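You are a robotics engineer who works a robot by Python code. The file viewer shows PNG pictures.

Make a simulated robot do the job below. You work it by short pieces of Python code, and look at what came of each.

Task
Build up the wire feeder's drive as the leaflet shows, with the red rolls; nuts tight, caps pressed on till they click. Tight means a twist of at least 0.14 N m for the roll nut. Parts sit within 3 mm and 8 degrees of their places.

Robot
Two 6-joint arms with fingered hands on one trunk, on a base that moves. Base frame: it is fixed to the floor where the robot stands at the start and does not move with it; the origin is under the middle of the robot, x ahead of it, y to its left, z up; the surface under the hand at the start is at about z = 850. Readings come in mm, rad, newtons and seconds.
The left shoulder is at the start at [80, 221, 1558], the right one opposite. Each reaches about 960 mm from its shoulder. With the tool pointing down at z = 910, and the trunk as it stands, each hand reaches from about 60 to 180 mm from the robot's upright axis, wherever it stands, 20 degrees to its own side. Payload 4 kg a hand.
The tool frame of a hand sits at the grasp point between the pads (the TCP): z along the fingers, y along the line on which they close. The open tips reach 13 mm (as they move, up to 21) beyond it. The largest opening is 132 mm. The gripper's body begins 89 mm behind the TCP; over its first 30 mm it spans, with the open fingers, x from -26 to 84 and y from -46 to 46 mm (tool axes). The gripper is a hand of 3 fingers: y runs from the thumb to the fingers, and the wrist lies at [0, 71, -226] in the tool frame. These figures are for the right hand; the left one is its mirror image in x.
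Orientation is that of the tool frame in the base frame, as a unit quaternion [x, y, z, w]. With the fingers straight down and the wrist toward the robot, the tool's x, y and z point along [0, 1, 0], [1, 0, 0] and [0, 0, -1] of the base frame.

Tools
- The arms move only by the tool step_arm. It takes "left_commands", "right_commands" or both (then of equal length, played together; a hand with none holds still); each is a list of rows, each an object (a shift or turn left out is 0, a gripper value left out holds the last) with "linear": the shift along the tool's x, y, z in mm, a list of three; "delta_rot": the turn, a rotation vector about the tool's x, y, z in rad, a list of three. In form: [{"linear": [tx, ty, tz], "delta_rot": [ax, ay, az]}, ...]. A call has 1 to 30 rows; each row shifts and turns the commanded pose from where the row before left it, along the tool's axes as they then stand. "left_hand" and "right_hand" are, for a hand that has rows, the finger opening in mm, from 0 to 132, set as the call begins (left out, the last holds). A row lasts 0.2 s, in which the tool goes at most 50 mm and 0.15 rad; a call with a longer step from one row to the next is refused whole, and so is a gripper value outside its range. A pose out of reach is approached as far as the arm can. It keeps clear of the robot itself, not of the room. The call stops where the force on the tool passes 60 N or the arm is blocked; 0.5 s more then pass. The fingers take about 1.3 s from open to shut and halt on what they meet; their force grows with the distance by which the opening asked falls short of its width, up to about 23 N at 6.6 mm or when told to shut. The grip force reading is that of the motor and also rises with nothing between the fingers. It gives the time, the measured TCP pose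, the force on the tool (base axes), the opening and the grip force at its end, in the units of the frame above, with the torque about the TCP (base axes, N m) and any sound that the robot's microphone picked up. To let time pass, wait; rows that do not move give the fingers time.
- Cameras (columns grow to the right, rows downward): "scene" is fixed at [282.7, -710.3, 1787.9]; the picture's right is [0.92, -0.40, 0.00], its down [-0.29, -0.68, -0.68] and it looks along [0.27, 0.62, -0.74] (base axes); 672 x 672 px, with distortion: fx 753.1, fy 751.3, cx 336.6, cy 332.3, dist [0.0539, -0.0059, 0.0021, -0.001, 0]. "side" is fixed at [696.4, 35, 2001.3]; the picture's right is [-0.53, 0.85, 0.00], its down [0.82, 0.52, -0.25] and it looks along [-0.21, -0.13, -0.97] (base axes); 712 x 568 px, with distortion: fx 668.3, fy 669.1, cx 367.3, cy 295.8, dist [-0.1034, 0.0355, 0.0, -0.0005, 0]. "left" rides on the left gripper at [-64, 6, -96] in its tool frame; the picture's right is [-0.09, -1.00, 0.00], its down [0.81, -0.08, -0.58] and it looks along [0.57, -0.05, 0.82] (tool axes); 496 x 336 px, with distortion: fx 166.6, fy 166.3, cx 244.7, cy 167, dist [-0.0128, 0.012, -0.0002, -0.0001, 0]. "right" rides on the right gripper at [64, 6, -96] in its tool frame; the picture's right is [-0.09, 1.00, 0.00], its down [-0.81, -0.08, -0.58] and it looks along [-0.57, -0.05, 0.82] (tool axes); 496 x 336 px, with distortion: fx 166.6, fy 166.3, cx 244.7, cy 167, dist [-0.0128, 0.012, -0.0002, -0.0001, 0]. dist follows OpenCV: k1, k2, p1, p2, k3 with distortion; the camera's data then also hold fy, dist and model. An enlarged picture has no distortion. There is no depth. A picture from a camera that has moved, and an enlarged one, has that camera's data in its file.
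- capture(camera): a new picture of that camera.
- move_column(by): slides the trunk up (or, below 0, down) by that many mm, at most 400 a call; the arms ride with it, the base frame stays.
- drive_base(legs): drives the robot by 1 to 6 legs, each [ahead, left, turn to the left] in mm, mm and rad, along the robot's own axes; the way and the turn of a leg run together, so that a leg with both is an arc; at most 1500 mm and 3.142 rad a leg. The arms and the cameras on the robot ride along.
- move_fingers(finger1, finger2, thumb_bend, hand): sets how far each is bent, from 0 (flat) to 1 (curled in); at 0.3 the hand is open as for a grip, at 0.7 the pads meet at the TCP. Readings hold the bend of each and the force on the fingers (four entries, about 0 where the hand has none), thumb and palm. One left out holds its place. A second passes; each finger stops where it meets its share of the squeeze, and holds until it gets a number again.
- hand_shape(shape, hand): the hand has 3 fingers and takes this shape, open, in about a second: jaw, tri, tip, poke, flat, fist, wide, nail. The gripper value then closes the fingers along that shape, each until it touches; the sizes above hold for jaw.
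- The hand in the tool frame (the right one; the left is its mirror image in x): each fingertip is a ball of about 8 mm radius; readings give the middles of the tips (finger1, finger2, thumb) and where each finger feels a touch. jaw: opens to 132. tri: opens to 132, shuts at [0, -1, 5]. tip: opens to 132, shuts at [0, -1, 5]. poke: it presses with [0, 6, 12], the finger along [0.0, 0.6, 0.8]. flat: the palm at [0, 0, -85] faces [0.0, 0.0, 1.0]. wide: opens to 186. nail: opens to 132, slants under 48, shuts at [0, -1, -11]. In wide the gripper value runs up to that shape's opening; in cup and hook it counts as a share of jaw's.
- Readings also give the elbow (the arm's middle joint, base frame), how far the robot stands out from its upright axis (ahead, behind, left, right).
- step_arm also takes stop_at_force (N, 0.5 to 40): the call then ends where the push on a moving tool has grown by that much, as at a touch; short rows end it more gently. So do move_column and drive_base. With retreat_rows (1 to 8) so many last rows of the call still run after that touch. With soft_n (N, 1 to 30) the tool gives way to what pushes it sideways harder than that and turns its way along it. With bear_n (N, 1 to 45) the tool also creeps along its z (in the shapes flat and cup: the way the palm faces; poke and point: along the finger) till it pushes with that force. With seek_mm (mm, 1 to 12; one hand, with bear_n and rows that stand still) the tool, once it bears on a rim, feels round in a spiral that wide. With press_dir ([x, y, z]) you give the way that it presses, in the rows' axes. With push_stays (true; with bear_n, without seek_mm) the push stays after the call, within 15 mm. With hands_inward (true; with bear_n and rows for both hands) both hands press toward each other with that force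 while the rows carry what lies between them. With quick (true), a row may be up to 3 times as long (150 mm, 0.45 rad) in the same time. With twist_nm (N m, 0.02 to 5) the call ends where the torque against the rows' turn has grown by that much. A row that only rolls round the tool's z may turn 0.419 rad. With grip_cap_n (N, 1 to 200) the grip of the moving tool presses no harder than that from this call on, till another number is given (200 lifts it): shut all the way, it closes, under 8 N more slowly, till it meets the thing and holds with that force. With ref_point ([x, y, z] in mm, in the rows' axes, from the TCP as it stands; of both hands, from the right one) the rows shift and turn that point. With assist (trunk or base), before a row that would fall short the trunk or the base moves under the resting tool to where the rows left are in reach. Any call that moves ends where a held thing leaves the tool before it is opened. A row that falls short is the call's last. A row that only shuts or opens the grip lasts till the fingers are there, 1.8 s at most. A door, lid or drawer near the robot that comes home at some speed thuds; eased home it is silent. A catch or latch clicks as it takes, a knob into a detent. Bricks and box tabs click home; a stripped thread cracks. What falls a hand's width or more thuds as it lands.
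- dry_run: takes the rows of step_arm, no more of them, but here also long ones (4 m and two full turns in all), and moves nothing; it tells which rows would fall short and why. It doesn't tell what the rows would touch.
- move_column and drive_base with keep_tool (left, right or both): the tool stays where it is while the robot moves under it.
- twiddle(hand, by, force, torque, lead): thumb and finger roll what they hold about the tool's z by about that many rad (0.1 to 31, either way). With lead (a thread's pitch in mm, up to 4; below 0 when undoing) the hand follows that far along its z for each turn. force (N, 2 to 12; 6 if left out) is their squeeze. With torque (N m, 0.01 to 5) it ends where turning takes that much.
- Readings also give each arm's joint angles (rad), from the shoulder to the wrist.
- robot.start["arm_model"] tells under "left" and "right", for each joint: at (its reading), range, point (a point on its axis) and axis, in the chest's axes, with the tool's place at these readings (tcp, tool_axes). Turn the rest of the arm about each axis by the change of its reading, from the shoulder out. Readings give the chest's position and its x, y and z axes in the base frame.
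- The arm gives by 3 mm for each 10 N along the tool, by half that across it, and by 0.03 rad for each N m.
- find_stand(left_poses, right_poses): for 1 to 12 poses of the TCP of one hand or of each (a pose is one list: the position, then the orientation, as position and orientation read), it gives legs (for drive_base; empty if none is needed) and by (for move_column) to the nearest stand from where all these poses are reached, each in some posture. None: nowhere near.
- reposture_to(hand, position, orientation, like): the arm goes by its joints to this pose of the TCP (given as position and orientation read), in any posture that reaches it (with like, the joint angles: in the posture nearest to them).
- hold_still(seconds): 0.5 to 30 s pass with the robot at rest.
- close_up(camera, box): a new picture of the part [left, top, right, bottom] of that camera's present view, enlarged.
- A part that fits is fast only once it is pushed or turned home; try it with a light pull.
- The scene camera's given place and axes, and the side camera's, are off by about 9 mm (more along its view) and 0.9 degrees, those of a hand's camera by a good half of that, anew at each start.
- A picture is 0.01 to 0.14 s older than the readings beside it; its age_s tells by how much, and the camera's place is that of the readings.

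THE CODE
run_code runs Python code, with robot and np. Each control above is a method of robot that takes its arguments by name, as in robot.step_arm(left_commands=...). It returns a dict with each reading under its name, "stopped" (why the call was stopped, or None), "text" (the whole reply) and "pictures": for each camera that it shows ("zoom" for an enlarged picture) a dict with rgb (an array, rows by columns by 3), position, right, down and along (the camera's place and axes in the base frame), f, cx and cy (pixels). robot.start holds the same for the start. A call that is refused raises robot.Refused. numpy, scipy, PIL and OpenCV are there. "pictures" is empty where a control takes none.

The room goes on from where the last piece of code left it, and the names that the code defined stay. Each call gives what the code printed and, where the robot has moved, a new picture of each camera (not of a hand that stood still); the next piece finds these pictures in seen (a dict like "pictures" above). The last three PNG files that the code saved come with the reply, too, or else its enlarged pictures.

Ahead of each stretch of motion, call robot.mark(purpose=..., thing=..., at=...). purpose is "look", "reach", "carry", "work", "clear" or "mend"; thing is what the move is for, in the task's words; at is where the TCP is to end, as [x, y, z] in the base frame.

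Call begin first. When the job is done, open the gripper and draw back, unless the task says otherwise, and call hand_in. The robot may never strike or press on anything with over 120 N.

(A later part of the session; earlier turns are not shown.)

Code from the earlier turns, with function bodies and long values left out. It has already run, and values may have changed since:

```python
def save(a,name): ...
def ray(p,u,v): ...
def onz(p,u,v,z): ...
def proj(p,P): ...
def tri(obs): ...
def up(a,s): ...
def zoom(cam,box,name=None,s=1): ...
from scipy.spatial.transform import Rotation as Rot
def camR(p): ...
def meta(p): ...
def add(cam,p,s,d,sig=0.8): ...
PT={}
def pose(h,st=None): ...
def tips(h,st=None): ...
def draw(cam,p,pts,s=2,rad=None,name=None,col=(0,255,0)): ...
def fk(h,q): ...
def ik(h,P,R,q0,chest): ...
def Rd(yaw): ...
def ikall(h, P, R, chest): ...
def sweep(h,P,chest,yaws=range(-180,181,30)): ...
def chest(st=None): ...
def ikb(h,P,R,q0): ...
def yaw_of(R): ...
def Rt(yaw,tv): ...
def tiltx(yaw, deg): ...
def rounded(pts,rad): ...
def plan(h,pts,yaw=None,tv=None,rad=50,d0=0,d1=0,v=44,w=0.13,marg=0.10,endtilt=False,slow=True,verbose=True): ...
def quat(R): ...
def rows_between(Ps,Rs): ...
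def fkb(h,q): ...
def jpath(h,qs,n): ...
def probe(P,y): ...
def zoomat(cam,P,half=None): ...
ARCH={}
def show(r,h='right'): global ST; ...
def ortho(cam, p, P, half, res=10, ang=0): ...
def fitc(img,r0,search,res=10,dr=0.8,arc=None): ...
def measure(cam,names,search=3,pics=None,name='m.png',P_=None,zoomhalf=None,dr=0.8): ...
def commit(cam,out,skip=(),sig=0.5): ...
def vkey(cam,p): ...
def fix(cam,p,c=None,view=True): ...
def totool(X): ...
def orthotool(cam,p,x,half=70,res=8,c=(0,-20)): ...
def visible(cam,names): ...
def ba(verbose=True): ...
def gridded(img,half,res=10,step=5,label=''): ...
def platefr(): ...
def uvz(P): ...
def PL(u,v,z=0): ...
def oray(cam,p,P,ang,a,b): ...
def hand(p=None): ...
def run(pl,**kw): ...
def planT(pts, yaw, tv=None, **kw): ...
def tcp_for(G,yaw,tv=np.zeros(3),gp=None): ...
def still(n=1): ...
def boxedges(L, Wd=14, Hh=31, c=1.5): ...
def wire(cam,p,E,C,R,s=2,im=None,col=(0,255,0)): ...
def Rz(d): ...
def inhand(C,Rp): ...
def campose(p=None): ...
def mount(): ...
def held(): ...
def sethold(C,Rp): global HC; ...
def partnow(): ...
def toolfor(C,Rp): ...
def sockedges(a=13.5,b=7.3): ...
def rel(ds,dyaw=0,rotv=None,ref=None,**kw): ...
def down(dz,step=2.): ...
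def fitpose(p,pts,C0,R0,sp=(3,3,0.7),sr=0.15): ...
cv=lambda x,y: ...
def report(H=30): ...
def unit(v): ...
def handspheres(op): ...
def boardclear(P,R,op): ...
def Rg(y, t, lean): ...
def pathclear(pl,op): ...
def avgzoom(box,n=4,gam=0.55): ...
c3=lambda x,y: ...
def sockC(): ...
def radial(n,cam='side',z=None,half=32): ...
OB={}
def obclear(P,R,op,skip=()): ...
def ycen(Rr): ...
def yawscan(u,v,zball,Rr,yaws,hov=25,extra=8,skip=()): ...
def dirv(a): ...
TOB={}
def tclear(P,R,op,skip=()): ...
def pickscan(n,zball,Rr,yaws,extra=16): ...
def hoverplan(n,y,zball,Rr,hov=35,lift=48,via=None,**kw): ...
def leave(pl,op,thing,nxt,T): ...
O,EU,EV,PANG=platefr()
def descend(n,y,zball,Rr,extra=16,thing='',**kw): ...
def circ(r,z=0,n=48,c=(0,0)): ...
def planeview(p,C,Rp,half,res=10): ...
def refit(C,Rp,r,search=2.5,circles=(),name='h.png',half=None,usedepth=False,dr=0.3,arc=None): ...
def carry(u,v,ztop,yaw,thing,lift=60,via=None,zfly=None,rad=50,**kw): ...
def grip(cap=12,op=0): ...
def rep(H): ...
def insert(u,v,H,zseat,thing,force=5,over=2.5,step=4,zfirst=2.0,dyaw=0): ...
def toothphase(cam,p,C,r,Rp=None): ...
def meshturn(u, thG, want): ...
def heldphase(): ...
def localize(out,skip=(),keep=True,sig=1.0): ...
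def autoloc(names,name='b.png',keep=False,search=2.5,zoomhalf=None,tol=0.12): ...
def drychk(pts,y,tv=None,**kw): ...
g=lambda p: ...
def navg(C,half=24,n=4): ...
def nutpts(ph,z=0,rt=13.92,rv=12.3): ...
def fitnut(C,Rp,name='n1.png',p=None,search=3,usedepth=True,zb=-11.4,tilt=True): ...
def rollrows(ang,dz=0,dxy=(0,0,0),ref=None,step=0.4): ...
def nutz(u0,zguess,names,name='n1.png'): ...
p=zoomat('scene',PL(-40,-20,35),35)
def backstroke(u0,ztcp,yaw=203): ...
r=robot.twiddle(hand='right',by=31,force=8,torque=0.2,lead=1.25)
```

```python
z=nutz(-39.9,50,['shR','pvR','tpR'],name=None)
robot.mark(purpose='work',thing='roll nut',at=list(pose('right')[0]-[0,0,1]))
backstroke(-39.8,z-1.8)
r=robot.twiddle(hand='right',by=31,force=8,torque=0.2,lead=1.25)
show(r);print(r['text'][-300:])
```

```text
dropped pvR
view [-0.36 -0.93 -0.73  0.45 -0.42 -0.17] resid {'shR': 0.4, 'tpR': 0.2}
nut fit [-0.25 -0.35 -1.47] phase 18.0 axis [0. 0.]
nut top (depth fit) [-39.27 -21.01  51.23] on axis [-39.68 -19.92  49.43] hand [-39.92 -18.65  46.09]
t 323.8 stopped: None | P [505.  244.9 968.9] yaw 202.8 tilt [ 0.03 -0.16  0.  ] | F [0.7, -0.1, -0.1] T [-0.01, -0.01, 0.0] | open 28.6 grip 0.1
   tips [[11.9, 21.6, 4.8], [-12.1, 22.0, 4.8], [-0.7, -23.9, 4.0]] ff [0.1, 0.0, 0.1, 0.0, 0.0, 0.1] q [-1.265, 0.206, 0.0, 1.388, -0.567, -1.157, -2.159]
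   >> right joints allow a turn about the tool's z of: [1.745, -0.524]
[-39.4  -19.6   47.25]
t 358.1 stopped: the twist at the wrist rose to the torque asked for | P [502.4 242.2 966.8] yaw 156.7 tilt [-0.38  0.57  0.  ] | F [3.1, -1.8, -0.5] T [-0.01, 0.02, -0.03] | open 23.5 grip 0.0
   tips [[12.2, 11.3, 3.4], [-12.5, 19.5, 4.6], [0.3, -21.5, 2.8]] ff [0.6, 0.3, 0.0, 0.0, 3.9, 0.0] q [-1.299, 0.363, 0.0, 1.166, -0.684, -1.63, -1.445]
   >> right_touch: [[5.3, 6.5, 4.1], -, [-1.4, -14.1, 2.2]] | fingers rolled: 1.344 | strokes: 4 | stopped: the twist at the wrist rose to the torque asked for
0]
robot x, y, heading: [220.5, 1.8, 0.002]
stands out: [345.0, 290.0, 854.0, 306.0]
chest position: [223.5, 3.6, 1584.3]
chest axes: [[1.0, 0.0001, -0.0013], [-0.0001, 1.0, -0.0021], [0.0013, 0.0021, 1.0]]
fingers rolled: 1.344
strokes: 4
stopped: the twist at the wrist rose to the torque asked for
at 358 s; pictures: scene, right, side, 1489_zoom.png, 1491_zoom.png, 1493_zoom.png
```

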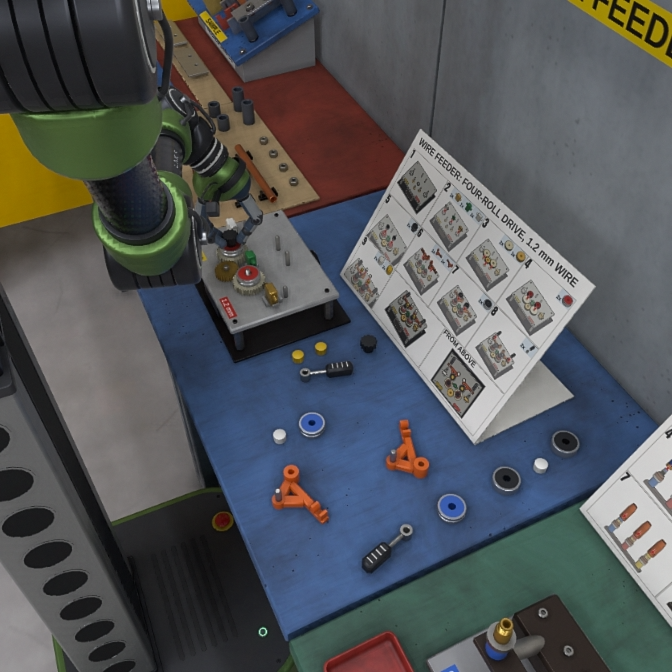

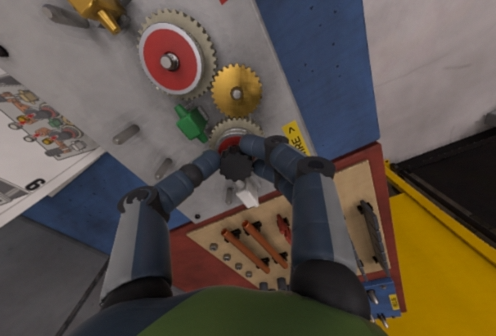

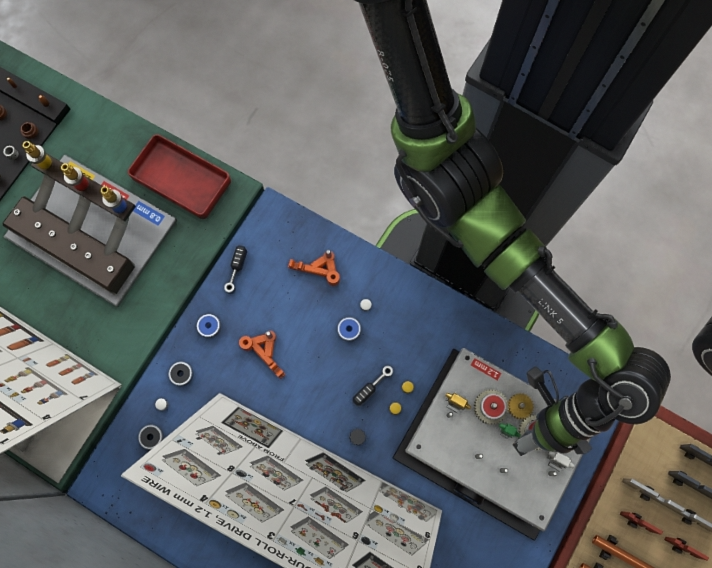

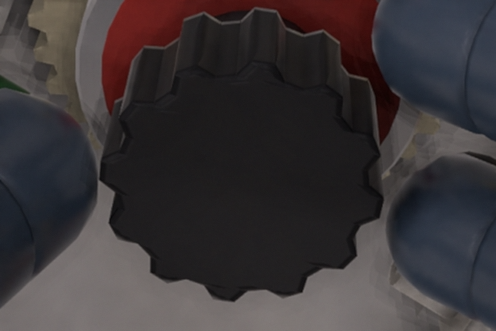

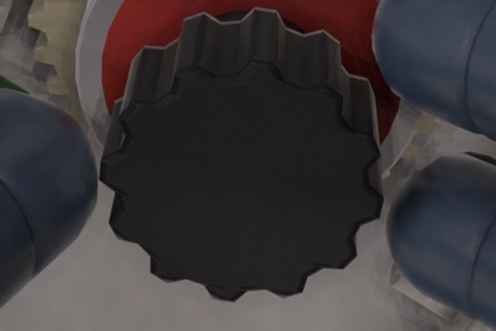

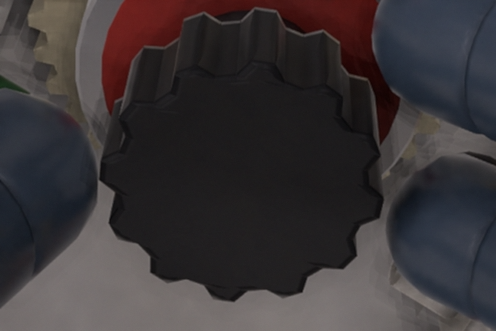

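```python
m=measure('right',['shR','pvR','pvL','shP'],4,name='b.png',dr=0.3)
for cam in ('side','scene'):
    for n in ('tpR','pvR','shP'):
        a=ARCH[(cam,n)];b=zoomat(cam,PT[n],None)
        try:
            ma=measure(cam,[n],2,pics={n:a},name=None,dr=0.3)[n];mb=measure(cam,[n],2,pics={n:b},name=None,dr=0.3)[n]
            print(cam,n,(mb[3]-ma[3]).round(2),round(ma[4],2),round(mb[4],2))
        except Exception as e: print(cam,n,e)
p=zoomat('scene',PL(-40,-20,35),35);save((255*(p['rgb']/255)**0.7).astype(np.uint8),'s1.png')
```

```text
side tpR [-0.04 -0.04  0.  ] 2.18 2.19
side pvR [-0.    0.03  0.  ] 2.12 2.2
side shP [ 0.1  -0.04  0.  ] 2.56 2.56
scene tpR [-0.01  0.01  0.  ] 2.15 2.16
scene pvR [-0.02 -0.02  0.  ] 2.13 2.17
scene shP [-0.64 -1.28  0.  ] 2.45 2.79
at 358 s; pictures: b.png, s1.png
```

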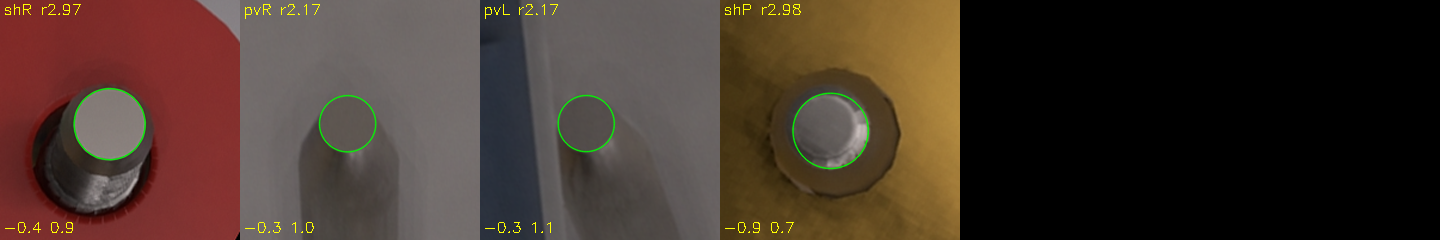

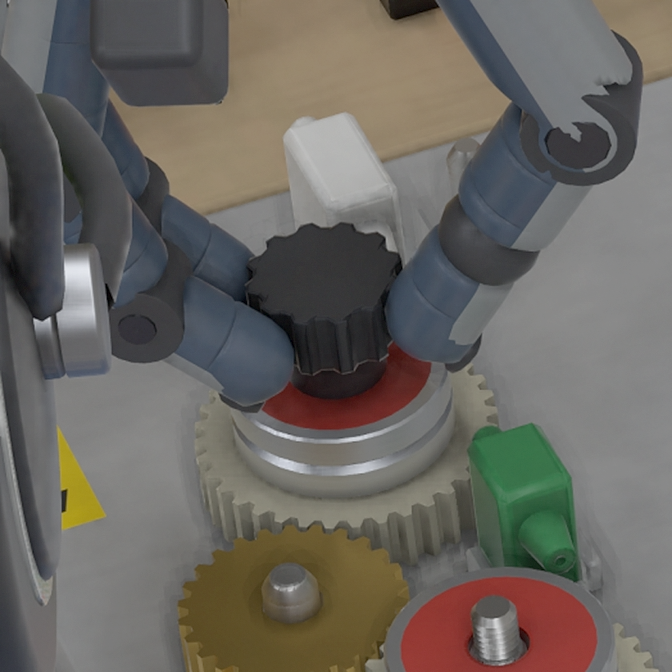

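```python
z=nutz(-39.9,49,['shR','pvR','pvL'])
p=zoomat('scene',PL(-40,-20,33),20);p['rgb']=(255*(p['rgb']/255)**0.55).astype(np.uint8)
E=np.concatenate([circ(8.8,26.7),circ(16.88,26.7),nutpts(0.3,z-11.4),nutpts(0.3,z-0.5)])
save(wire('scene',p,E,PL(-39.9,-20,0),np.eye(3),1),'s1.png')
save(p['rgb'],'s2.png')
```

```text
view [-0.73 -0.51 -0.15  0.41 -0.78  0.36] resid {'shR': 0.1, 'pvR': 0.1, 'pvL': 0.3}
nut fit [ 0.35  0.48 -2.79] phase 24.2 axis [0. 0.]
nut top (depth fit) [-39.07 -20.55  51.29] on axis [-39.88 -19.98  49.87] hand [-36.32 -22.92  46.51]
at 358 s; pictures: n1.png, s1.png, s2.png
```

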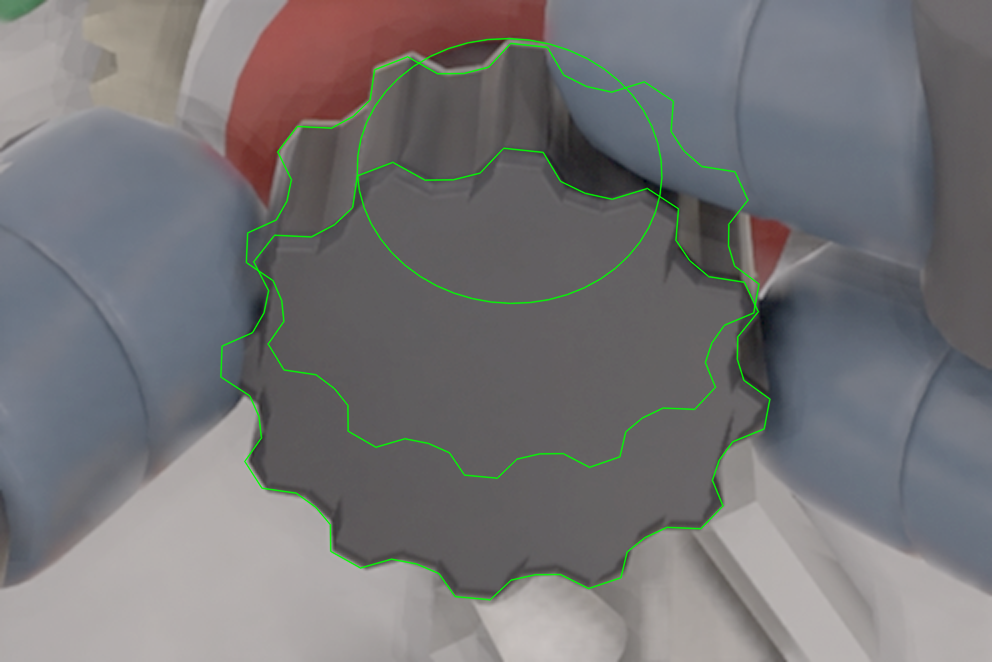

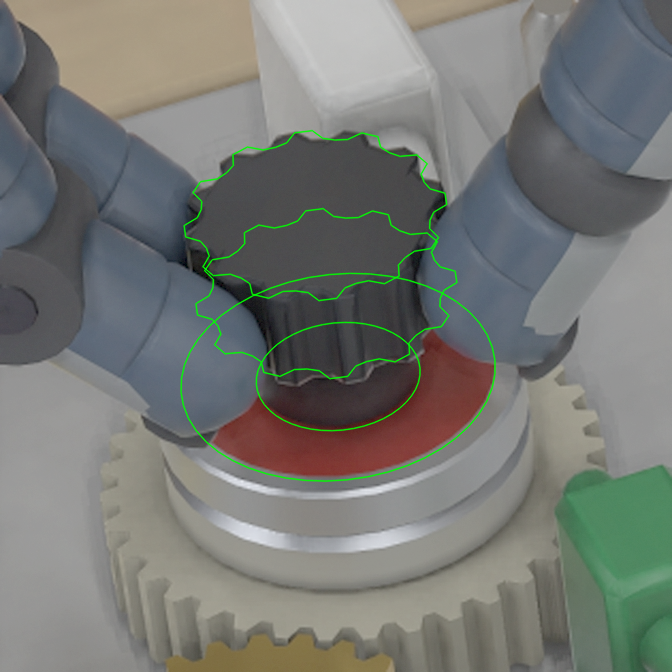

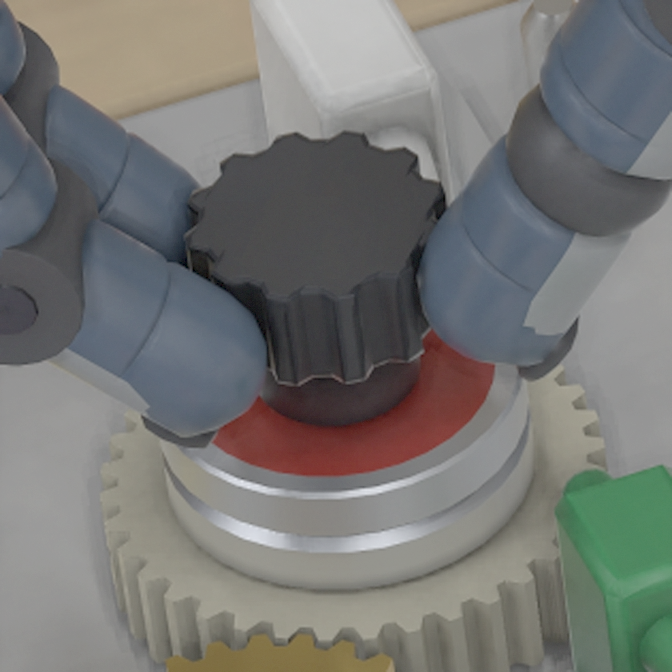

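```python
robot.mark(purpose='work',thing='roll nut',at=list(PL(-39.9,-20,48)))
H=hand()[0];d=PL(-39.9,-20,48.0)-H
rel([d*0.3,d*0.7],right_hand=33)
print(uvz(hand()[0]))
def nutphase(u0,z,names):
    autoloc(names,name=None);fitnut(PL(u0,-20,z),np.eye(3),name=None,tilt=False);print('hand',uvz(hand()[0]))
nutphase(-39.9,49.5,['shR','pvR','pvL'])
grip(20)
```

```text
t 359.2 stopped: None | P [504.  245.2 969.2] yaw 156.7 tilt [-0.35  0.73  0.  ] | F [-0.6, 0.0, 0.7] T [0.01, 0.0, -0.01] | open 33.8 grip 0.0
   tips [[12.0, 25.3, 4.2], [-12.2, 24.4, 5.0], [0.7, -24.6, 3.6]] ff [0.0, 0.0, 0.0, 0.1, 0.1, 0.0] q [-1.295, 0.372, 0.0, 1.155, -0.684, -1.627, -1.449]
   >> right joints allow a turn about the tool's z of: [1.047, -1.396]
[-38.63 -20.84  48.39]
view [ 0.45  0.15  0.93 -0.34  0.02  0.57] resid {'shR': 0.3, 'pvR': 0.1, 'pvL': 0.4}
nut fit [ 0.1   0.1  -2.06] phase 24.4 axis [0. 0.]
hand [-39.46 -20.88  47.74]
t 360.7 stopped: None | P [503.5 245.  968.9] yaw 156.7 tilt [-0.35  0.73  0.  ] | F [-0.2, -1.0, 0.8] T [-0.02, 0.02, 0.0] | open 21.3 grip 14.3
   tips [[12.4, 14.5, 5.0], [-12.1, 16.7, 5.0], [0.0, -20.6, 2.6]] ff [2.8, 3.6, 0.0, 0.1, 6.2, 0.0] q [-1.295, 0.372, 0.0, 1.155, -0.682, -1.627, -1.447]
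   >> right_touch: [[8.1, 9.1, 4.4], [-8.5, 11.1, 4.6], [-1.3, -13.5, 2.6]] | right joints allow a turn about the tool's z of: [1.047, -1.396]
t 361.5 stopped: None | P [503.7 244.8 968.8] yaw 156.7 tilt [-0.35  0.73  0.  ] | F [-0.5, -0.1, -0.7] T [0.01, -0.01, -0.03] | open 20.5 grip 17.0
   tips [[12.3, 13.5, 5.4], [-12.1, 16.7, 5.0], [-0.4, -20.2, 3.2]] ff [6.6, 7.8, 0.0, 0.0, 13.4, 0.0] q [-1.295, 0.372, 0.0, 1.155, -0.682, -1.627, -1.447]
   >> right_touch: [[8.5, 8.2, 5.4], [-8.7, 11.4, 4.8], [-1.4, -13.7, 3.0]] | right joints allow a turn about the tool's z of: [1.047, -1.396]
at 362 s; pictures: scene, right, side, 1545_zoom.png, 1547_zoom.png, 1549_zoom.png
```

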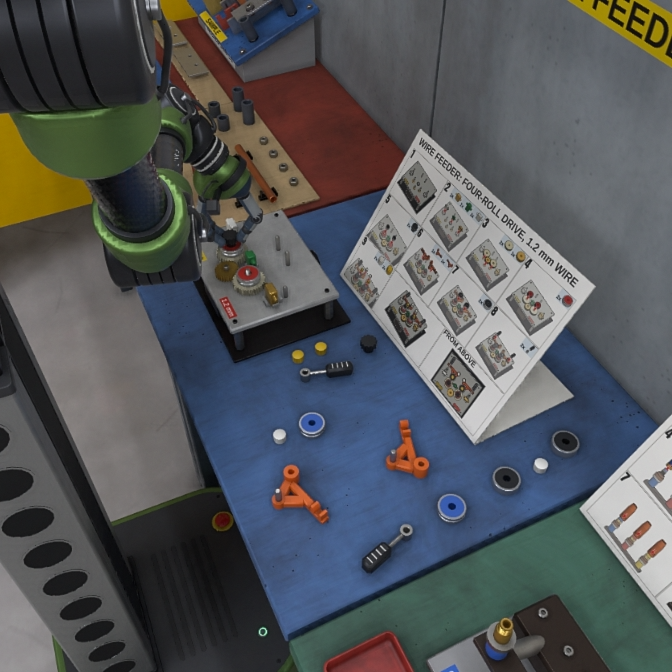

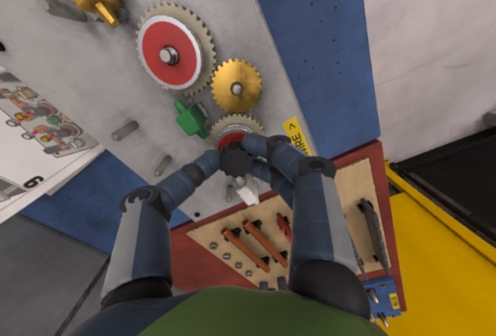

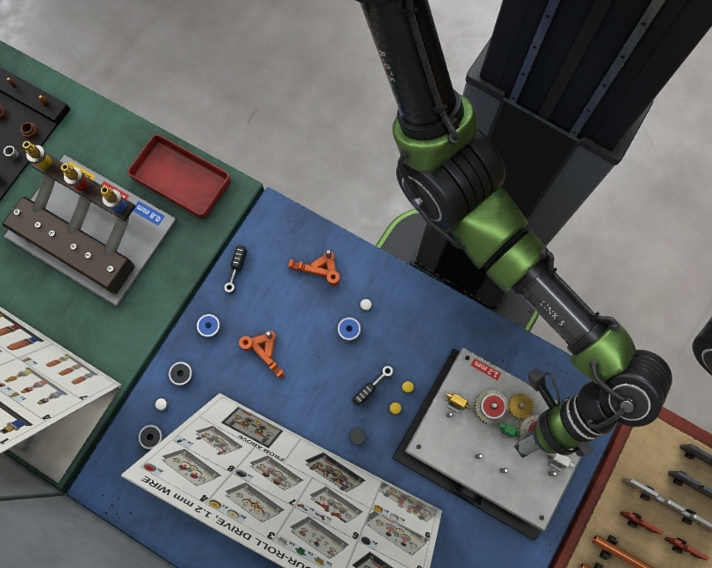

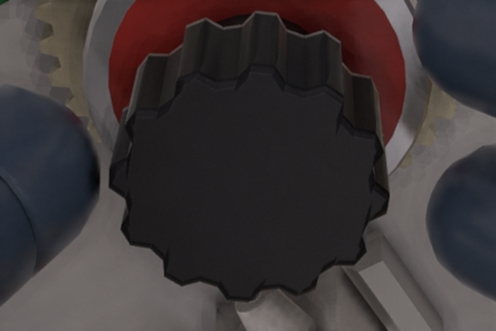

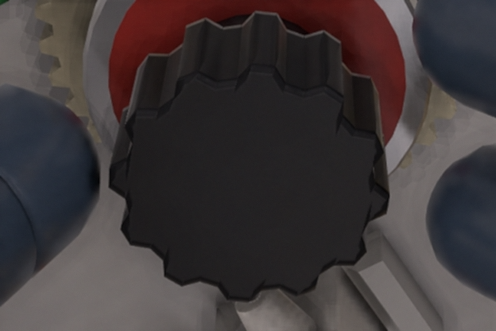

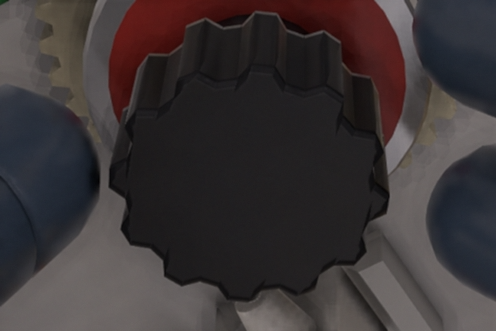

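```python
P,R=pose('right');ref=R.T@(PL(-39.9,-20,48)-hand()[0]);ref[2]=0;print(ref)
r=show(robot.step_arm(right_commands=rollrows(0.48,ref=ref,step=0.04),twist_nm=0.2))
nutphase(-39.9,49.5,['shR','pvR','pvL'])
```

```text
[-1.9 -0.3  0. ]
t 363.0 stopped: stopped in row 5 (right hand): the torque grew by the amount asked; the commanded pose is now the measured one | P [502.3 244.8 969.2] yaw 149.6 tilt [-0.4  0.7  0. ] | F [0.8, -1.4, -0.4] T [0.01, 0.05, 0.15] | open 20.5 grip 19.9
   tips [[12.3, 11.7, 4.7], [-12.4, 14.8, 5.1], [-0.4, -20.2, 3.2]] ff [11.0, 7.9, 0.0, 0.1, 18.1, 0.0] q [-1.293, 0.401, 0.0, 1.11, -0.668, -1.691, -1.342]
   >> right_touch: [[8.1, 8.2, 3.9], [-9.8, 10.2, 4.8], [-1.2, -13.6, 3.5]] | right joints allow a turn about the tool's z of: [0.873, -1.571] | stopped in row 5 (right hand): the torque grew by the amount asked; the commanded pose is now the measured one
skipped ['pvL']
view [-0.23 -0.34 -1.05  0.26 -0.53 -0.01] resid {'shR': 0.1, 'pvR': 0.2}
nut fit [ 0.03  0.04 -1.3 ] phase 22.3 axis [0. 0.]
hand [-39.51 -21.41  47.09]
at 363 s; pictures: scene, right, side, 1565_zoom.png, 1567_zoom.png, 1569_zoom.png
```

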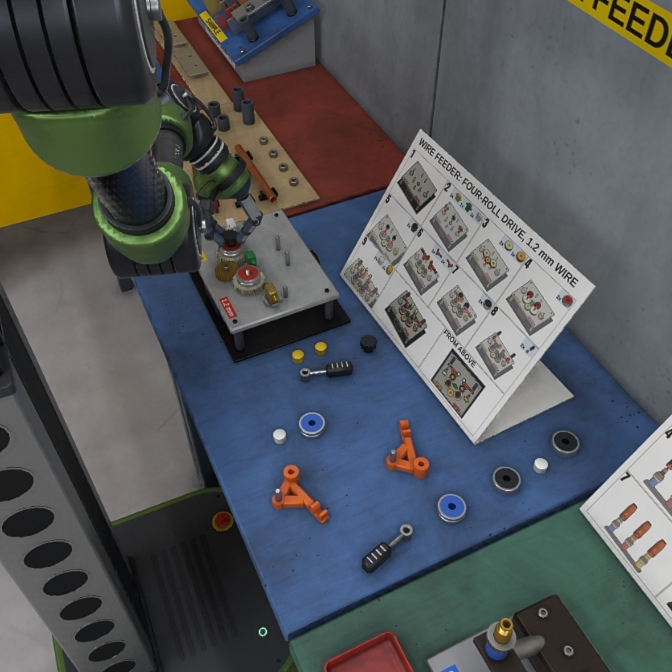

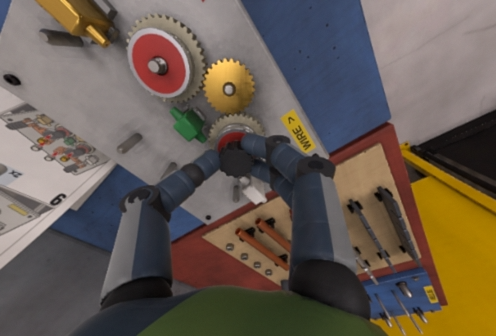

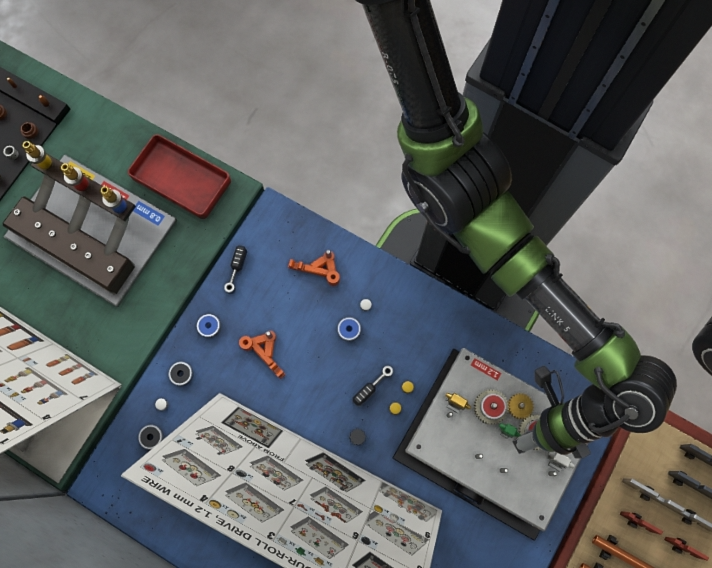

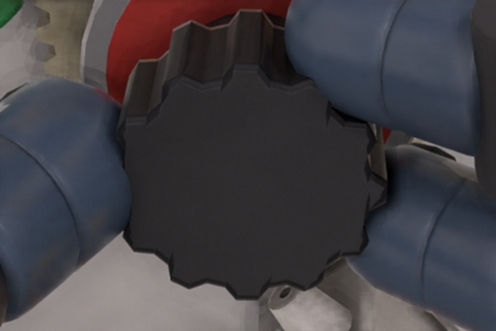

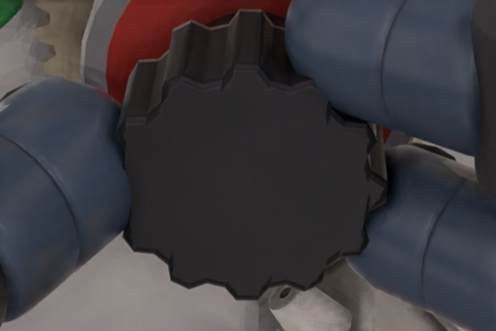

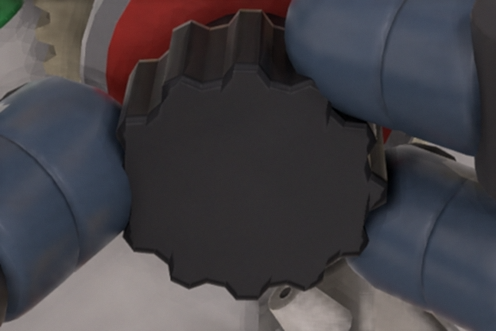

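```python
OB['nutL']=('c',-40,-20,14,26.7,49.5)
T,pl=hoverplan('nut2',120,868.3,13.9,hov=24,lift=38,via=[[600,90,1005]])
print(pathclear(pl,40), min(obclear(P,R,36,('nutL',)) for P,R in zip(pl['Ps'],pl['Rs'])),min(tclear(P,R,36,('nut2',)) for P,R in zip(pl['Ps'],pl['Rs'])))
leave(pl,36,'roll nut','roll nut',T)
```

```text
plan right: 11 rows, L 366, tilt max 0 deg, worst margin (np.float64(0.18), 5, 3), ik err 0.0, q end [-0.73  0.17  0.    1.22 -0.68 -1.56 -1.3 ]
(34.6, 356.2) (8.8, 'rollL') (27.8, 'plate')
t 364.3 stopped: None | P [502.1 244.5 969.2] yaw 149.3 tilt [-0.4  0.7  0. ] | F [0.1, 1.8, -0.3] T [-0.01, -0.03, -0.02] | open 36.4 grip 0.0
   tips [[11.9, 26.2, 5.3], [-12.4, 26.5, 5.4], [0.5, -27.5, 3.9]] ff [0.1, 0.0, 0.0, 0.0, 0.0, 0.0] q [-1.293, 0.4, 0.0, 1.112, -0.668, -1.695, -1.339]
   >> right joints allow a turn about the tool's z of: [0.873, -1.571]
t 366.9 stopped: None | P [657.2   7.7 895.6] yaw 119.9 tilt [ 0.17 -0.19  0.  ] | F [0.3, 0.0, 0.5] T [0.03, -0.01, -0.01] | open 36.3 grip 0.0
   tips [[11.9, 26.2, 5.3], [-12.4, 26.5, 5.4], [0.5, -27.5, 3.9]] ff [0.1, 0.0, 0.0, 0.0, 0.1, 0.0] q [-0.735, 0.166, 0.0, 1.225, -0.679, -1.56, -1.288]
   >> right joints allow a turn about the tool's z of: [4.538, -1.396]
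at 367 s; pictures: scene, right, side
```

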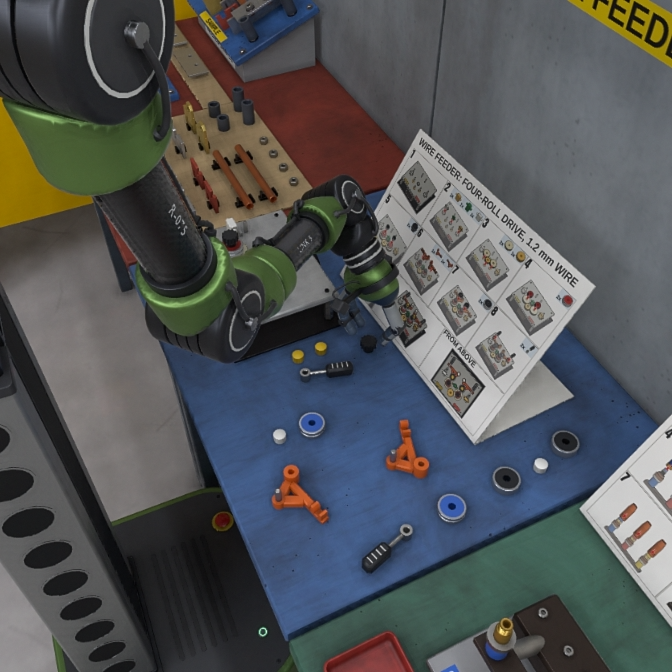

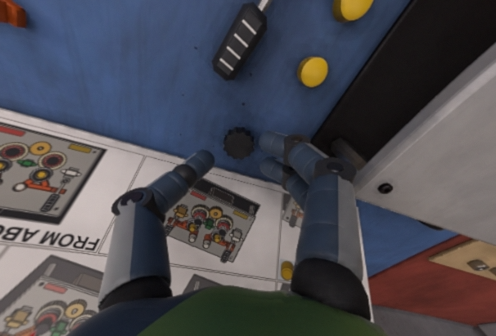

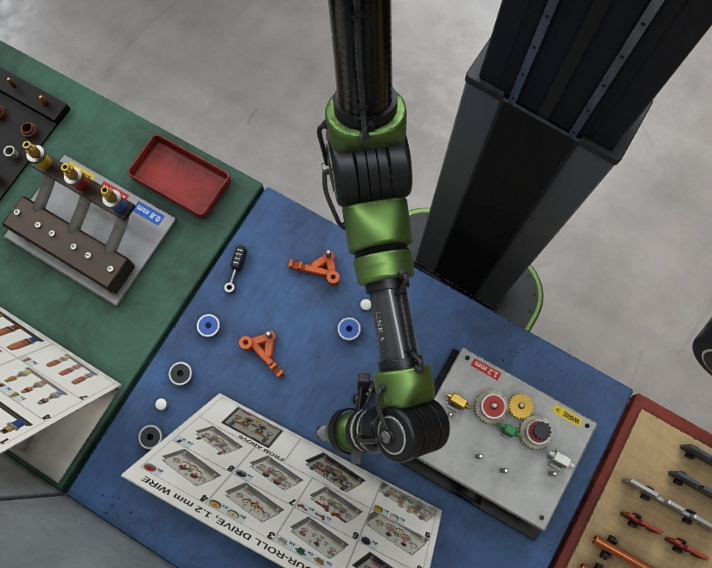

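```python
autoloc(['yc2','sBR'],name=None)
C2,R2=fitnut(PT['nut2'],np.eye(3),name=None,tilt=False,usedepth=False);print(C2-PT['nut2'],hand()[0])
a=robot.close_up(camera='right',box=[0,125,125,235])['pictures']['zoom']['rgb'];save(up(np.rot90(a,2).copy(),2),'l1.png')
a=robot.close_up(camera='right',box=[160,172,270,268])['pictures']['zoom']['rgb'];save(up(np.rot90((255*(a/255)**0.7).astype(np.uint8),2).copy(),2),'l2.png')
a=robot.close_up(camera='right',box=[190,0,290,90])['pictures']['zoom'];ARCH[('right','handle1')]=a;save(up((255*(a['rgb']/255)**0.6).astype(np.uint8),2),'l3.png')
```

```text
view [-0.18  0.39 -0.37  0.74 -0.19  2.43] resid {'yc2': 0.6, 'sBR': 0.6}
nut fit [-0.26 -0.08 -0.  ] phase 6.6 axis [0. 0.]
[-0.26 -0.08  0.  ] [656.68   8.54 895.93]
at 367 s; pictures: l1.png, l2.png, l3.png
```

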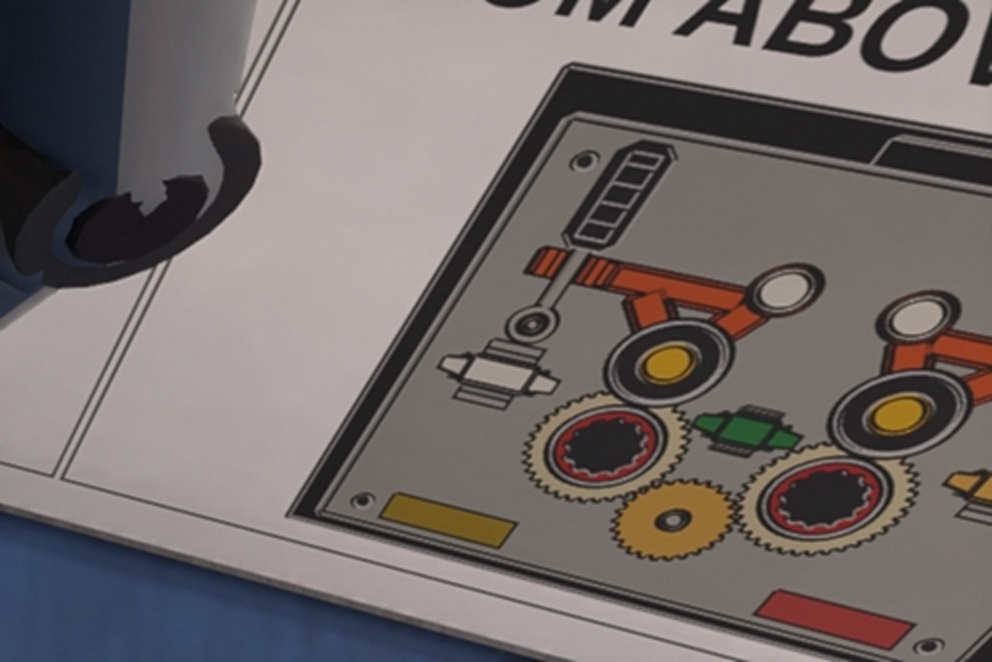

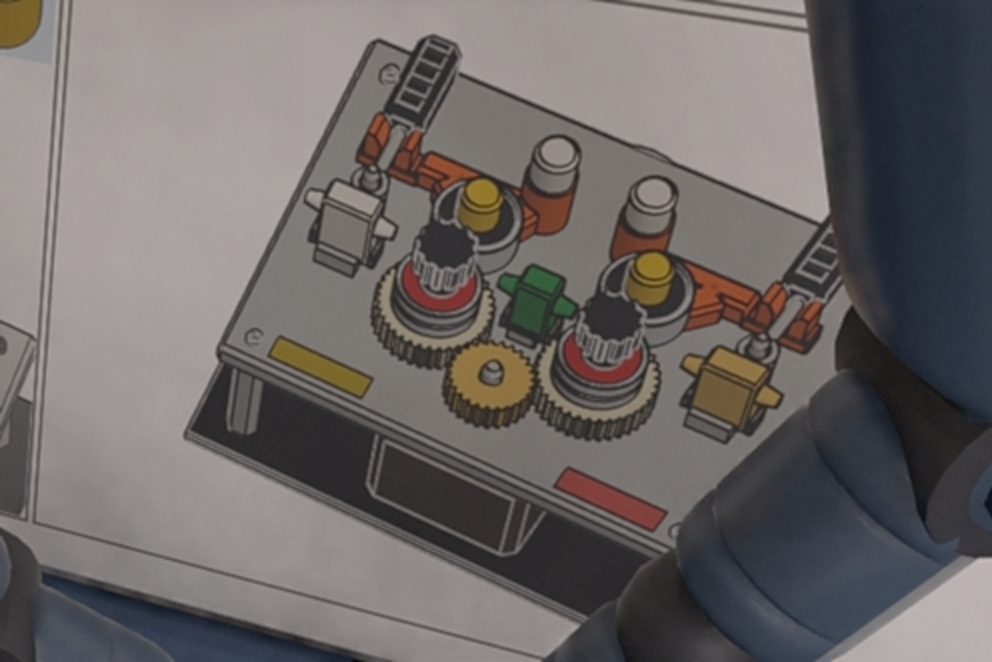

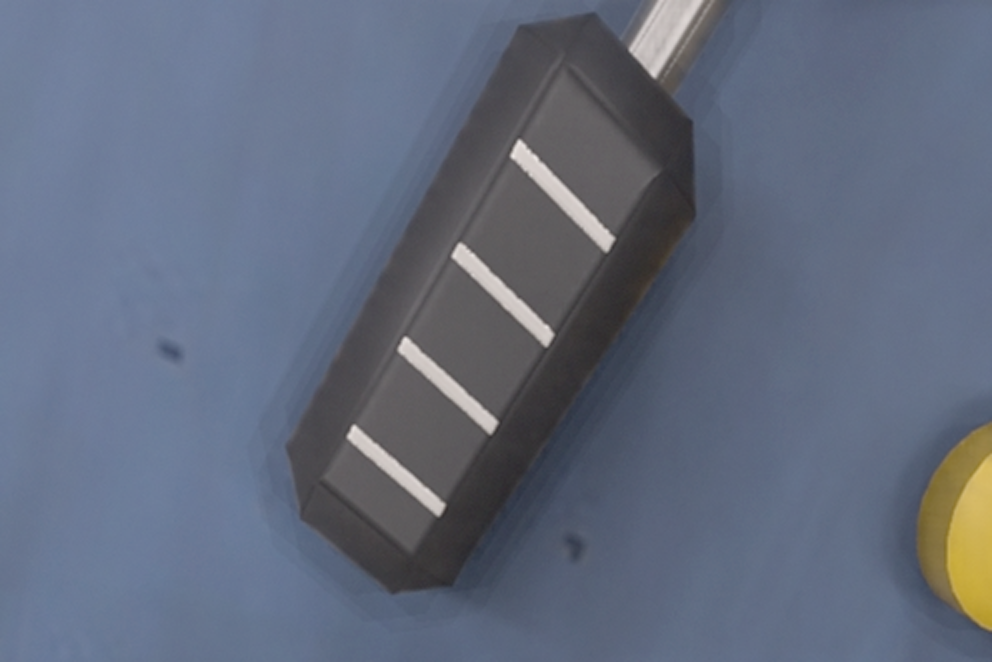

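```python
PT['nut2']=C2.copy()
T=np.r_[PT['nut2'][:2],868.3]-Rd(120)@[0,1.0,4.5];d=T-hand()[0];print(d)
robot.mark(purpose='reach',thing='roll nut',at=list(T))
rel([[d[0],d[1],d[2]*0.4],[0,0,d[2]*0.35],[0,0,d[2]*0.25]],stop_at_force=2)
C2,R2=fitnut(PT['nut2'],np.eye(3),name=None,tilt=False,usedepth=False);H,RH=hand();print('nut in tool',RH.T@(C2-H))
```

```text
[ -0.36  -0.42 -23.13]
t 368.2 stopped: None | P [656.4   7.5 874.8] yaw 119.9 tilt [ 0.09 -0.33  0.  ] | F [0.5, 0.6, -0.6] T [0.01, -0.02, 0.01] | open 36.3 grip 0.1
   tips [[11.9, 26.2, 5.3], [-12.4, 26.5, 5.4], [0.5, -27.5, 3.9]] ff [0.0, 0.1, 0.0, 0.1, 0.1, 0.0] q [-0.733, 0.185, 0.0, 1.133, -0.681, -1.503, -1.243]
   >> right joints allow a turn about the tool's z of: [4.538, -1.396]
nut fit [ 0.48  1.46 -0.  ] phase 6.4 axis [0. 0.]
nut in tool [-0.16  1.48 -0.3 ]
at 368 s; pictures: scene, right, side, 1601_zoom.png, 1603_zoom.png, 1605_zoom.png
```

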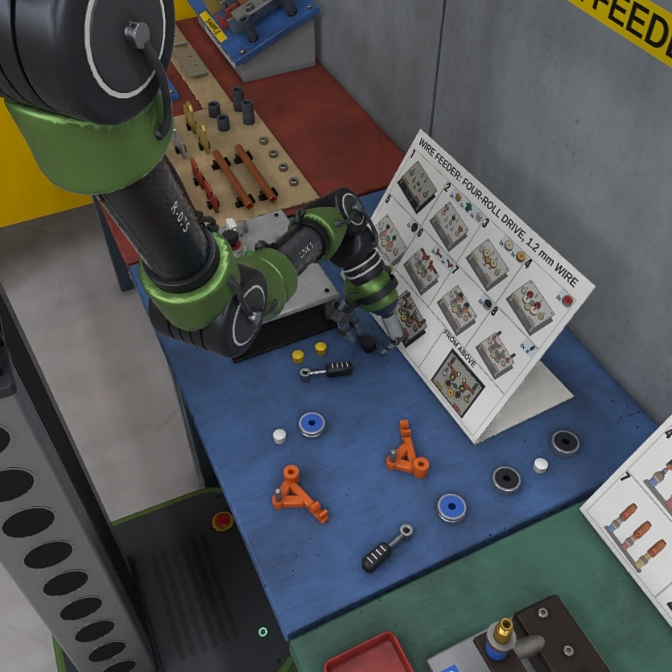

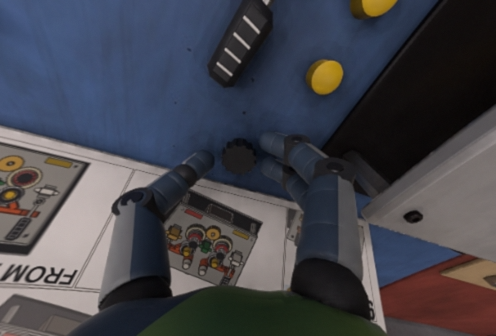

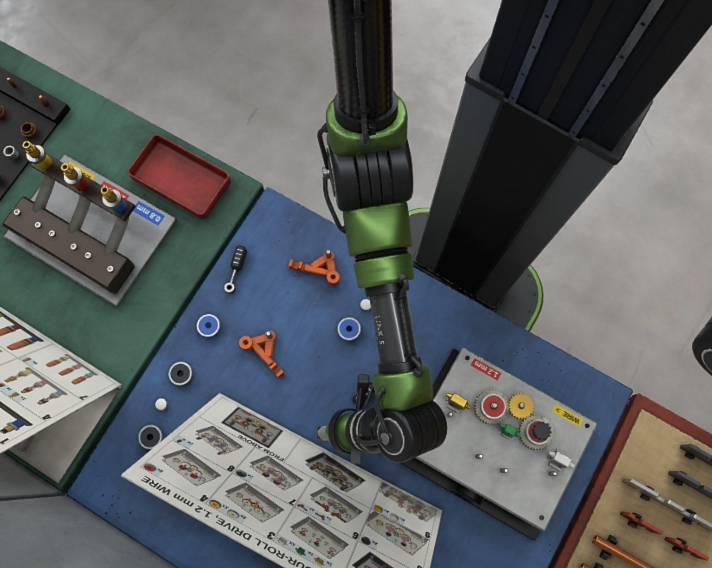

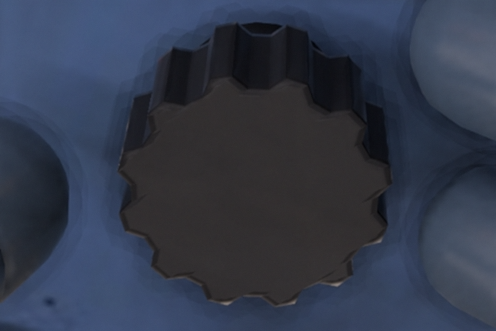

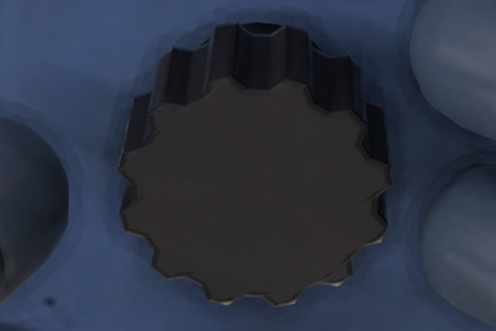

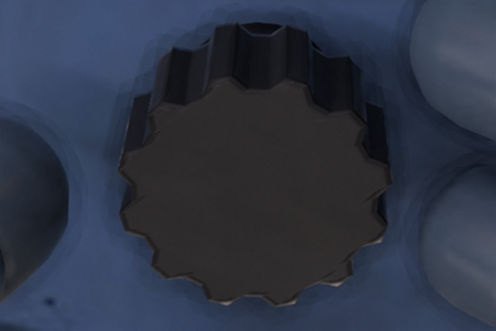

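```python
grip(10)
def nuthold(C,Rp,name='n1.png',bias=1.6):
    C2,R2=fitnut(C,Rp,name=name);cp,_=campose();C2=C2+bias*(C2-cp)/np.linalg.norm(C2-cp);return C2,R2
C1,R1_=nuthold(C2,np.eye(3),name=None);print(C1-C2)
sethold(C1,np.eye(3));print(held()[0]);TOB.pop('nut2',None)
pl=carry(40,-20,35.7+6+22.3,200,'roll nut',lift=105,zfly=1004)
print(pathclear(pl,20),min(tclear(P,R,20) for P,R in zip(pl['Ps'],pl['Rs'])),min(obclear(P,R,20) for P,R in zip(pl['Ps'],pl['Rs'])))
print([tuple(uvz(P).round()) for P in pl['Ps']])
```

```text
t 369.7 stopped: None | P [656.3   7.3 874.6] yaw 119.9 tilt [ 0.2 -0.3  0. ] | F [0.1, 1.0, -0.3] T [-0.02, 0.02, -0.02] | open 20.5 grip 7.8
   tips [[12.1, 15.7, 4.8], [-11.9, 17.5, 4.9], [-0.7, -18.9, 3.1]] ff [2.5, 3.9, 0.0, 0.0, 6.5, 0.0] q [-0.733, 0.185, 0.0, 1.133, -0.681, -1.503, -1.243]
   >> right_touch: [[7.5, 10.7, 5.3], [-8.6, 11.9, 4.6], [-1.3, -12.0, 3.8]] | right joints allow a turn about the tool's z of: [4.538, -1.396]
t 370.5 stopped: None | P [656.3   7.4 874.7] yaw 119.9 tilt [ 0.2 -0.3  0. ] | F [0.1, 0.7, 0.4] T [-0.01, -0.01, -0.03] | open 19.9 grip 9.5
   tips [[12.1, 15.7, 4.8], [-12.1, 17.3, 5.1], [-0.5, -18.6, 3.5]] ff [2.9, 5.0, 0.1, 0.0, 7.9, 0.0] q [-0.733, 0.185, 0.0, 1.133, -0.681, -1.503, -1.243]
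   >> right_touch: [[7.8, 10.9, 5.2], [-9.0, 11.9, 5.5], [-0.8, -11.8, 3.4]] | right joints allow a turn about the tool's z of: [4.538, -1.396]
nut fit [ 0.33 -0.46 -0.99] phase 6.6 axis [0.9 0.7]
[ 0.65 -0.35 -0.51]
[-0.81  0.92  0.12]
plan right: 15 rows, L 317, tilt max 0 deg, worst margin (np.float64(0.44), 5, 1), ik err 0.0, q end [-1.18  0.    0.    1.69 -0.52 -1.22 -2.24]
(27.8, 356.5) (26.3, 'plate') (20.5, 'shR')
[(np.float64(203.0), np.float64(124.0), np.float64(-47.0)), (np.float64(203.0), np.float64(124.0), np.float64(-29.0)), (np.float64(203.0), np.float64(124.0), np.float64(-5.0)), (np.float64(203.0), np.float64(124.0), np.float64(17.0)), (np.float64(198.0), np.float64(120.0), np.float64(39.0)), (np.float64(187.0), np.float64(109.0), np.float64(54.0)), (np.float64(172.0), np.float64(96.0), np.float64(62.0)), (np.float64(155.0), np.float64(81.0), np.float64(65.0)), (np.float64(138.0), np.float64(66.0), np.float64(68.0)), (np.float64(122.0), np.float64(52.0), np.float64(70.0)), (np.float64(105.0), np.float64(37.0), np.float64(73.0)), (np.float64(89.0), np.float64(22.0), np.float64(76.0)), (np.float64(72.0), np.float64(8.0), np.float64(78.0)), (np.float64(55.0), np.float64(-8.0), np.float64(79.0)), (np.float64(42.0), np.float64(-19.0), np.float64(75.0)), (np.float64(42.0), np.float64(-19.0), np.float64(65.0))]
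at 371 s; pictures: scene, right, side, 1613_zoom.png, 1615_zoom.png, 1617_zoom.png
```

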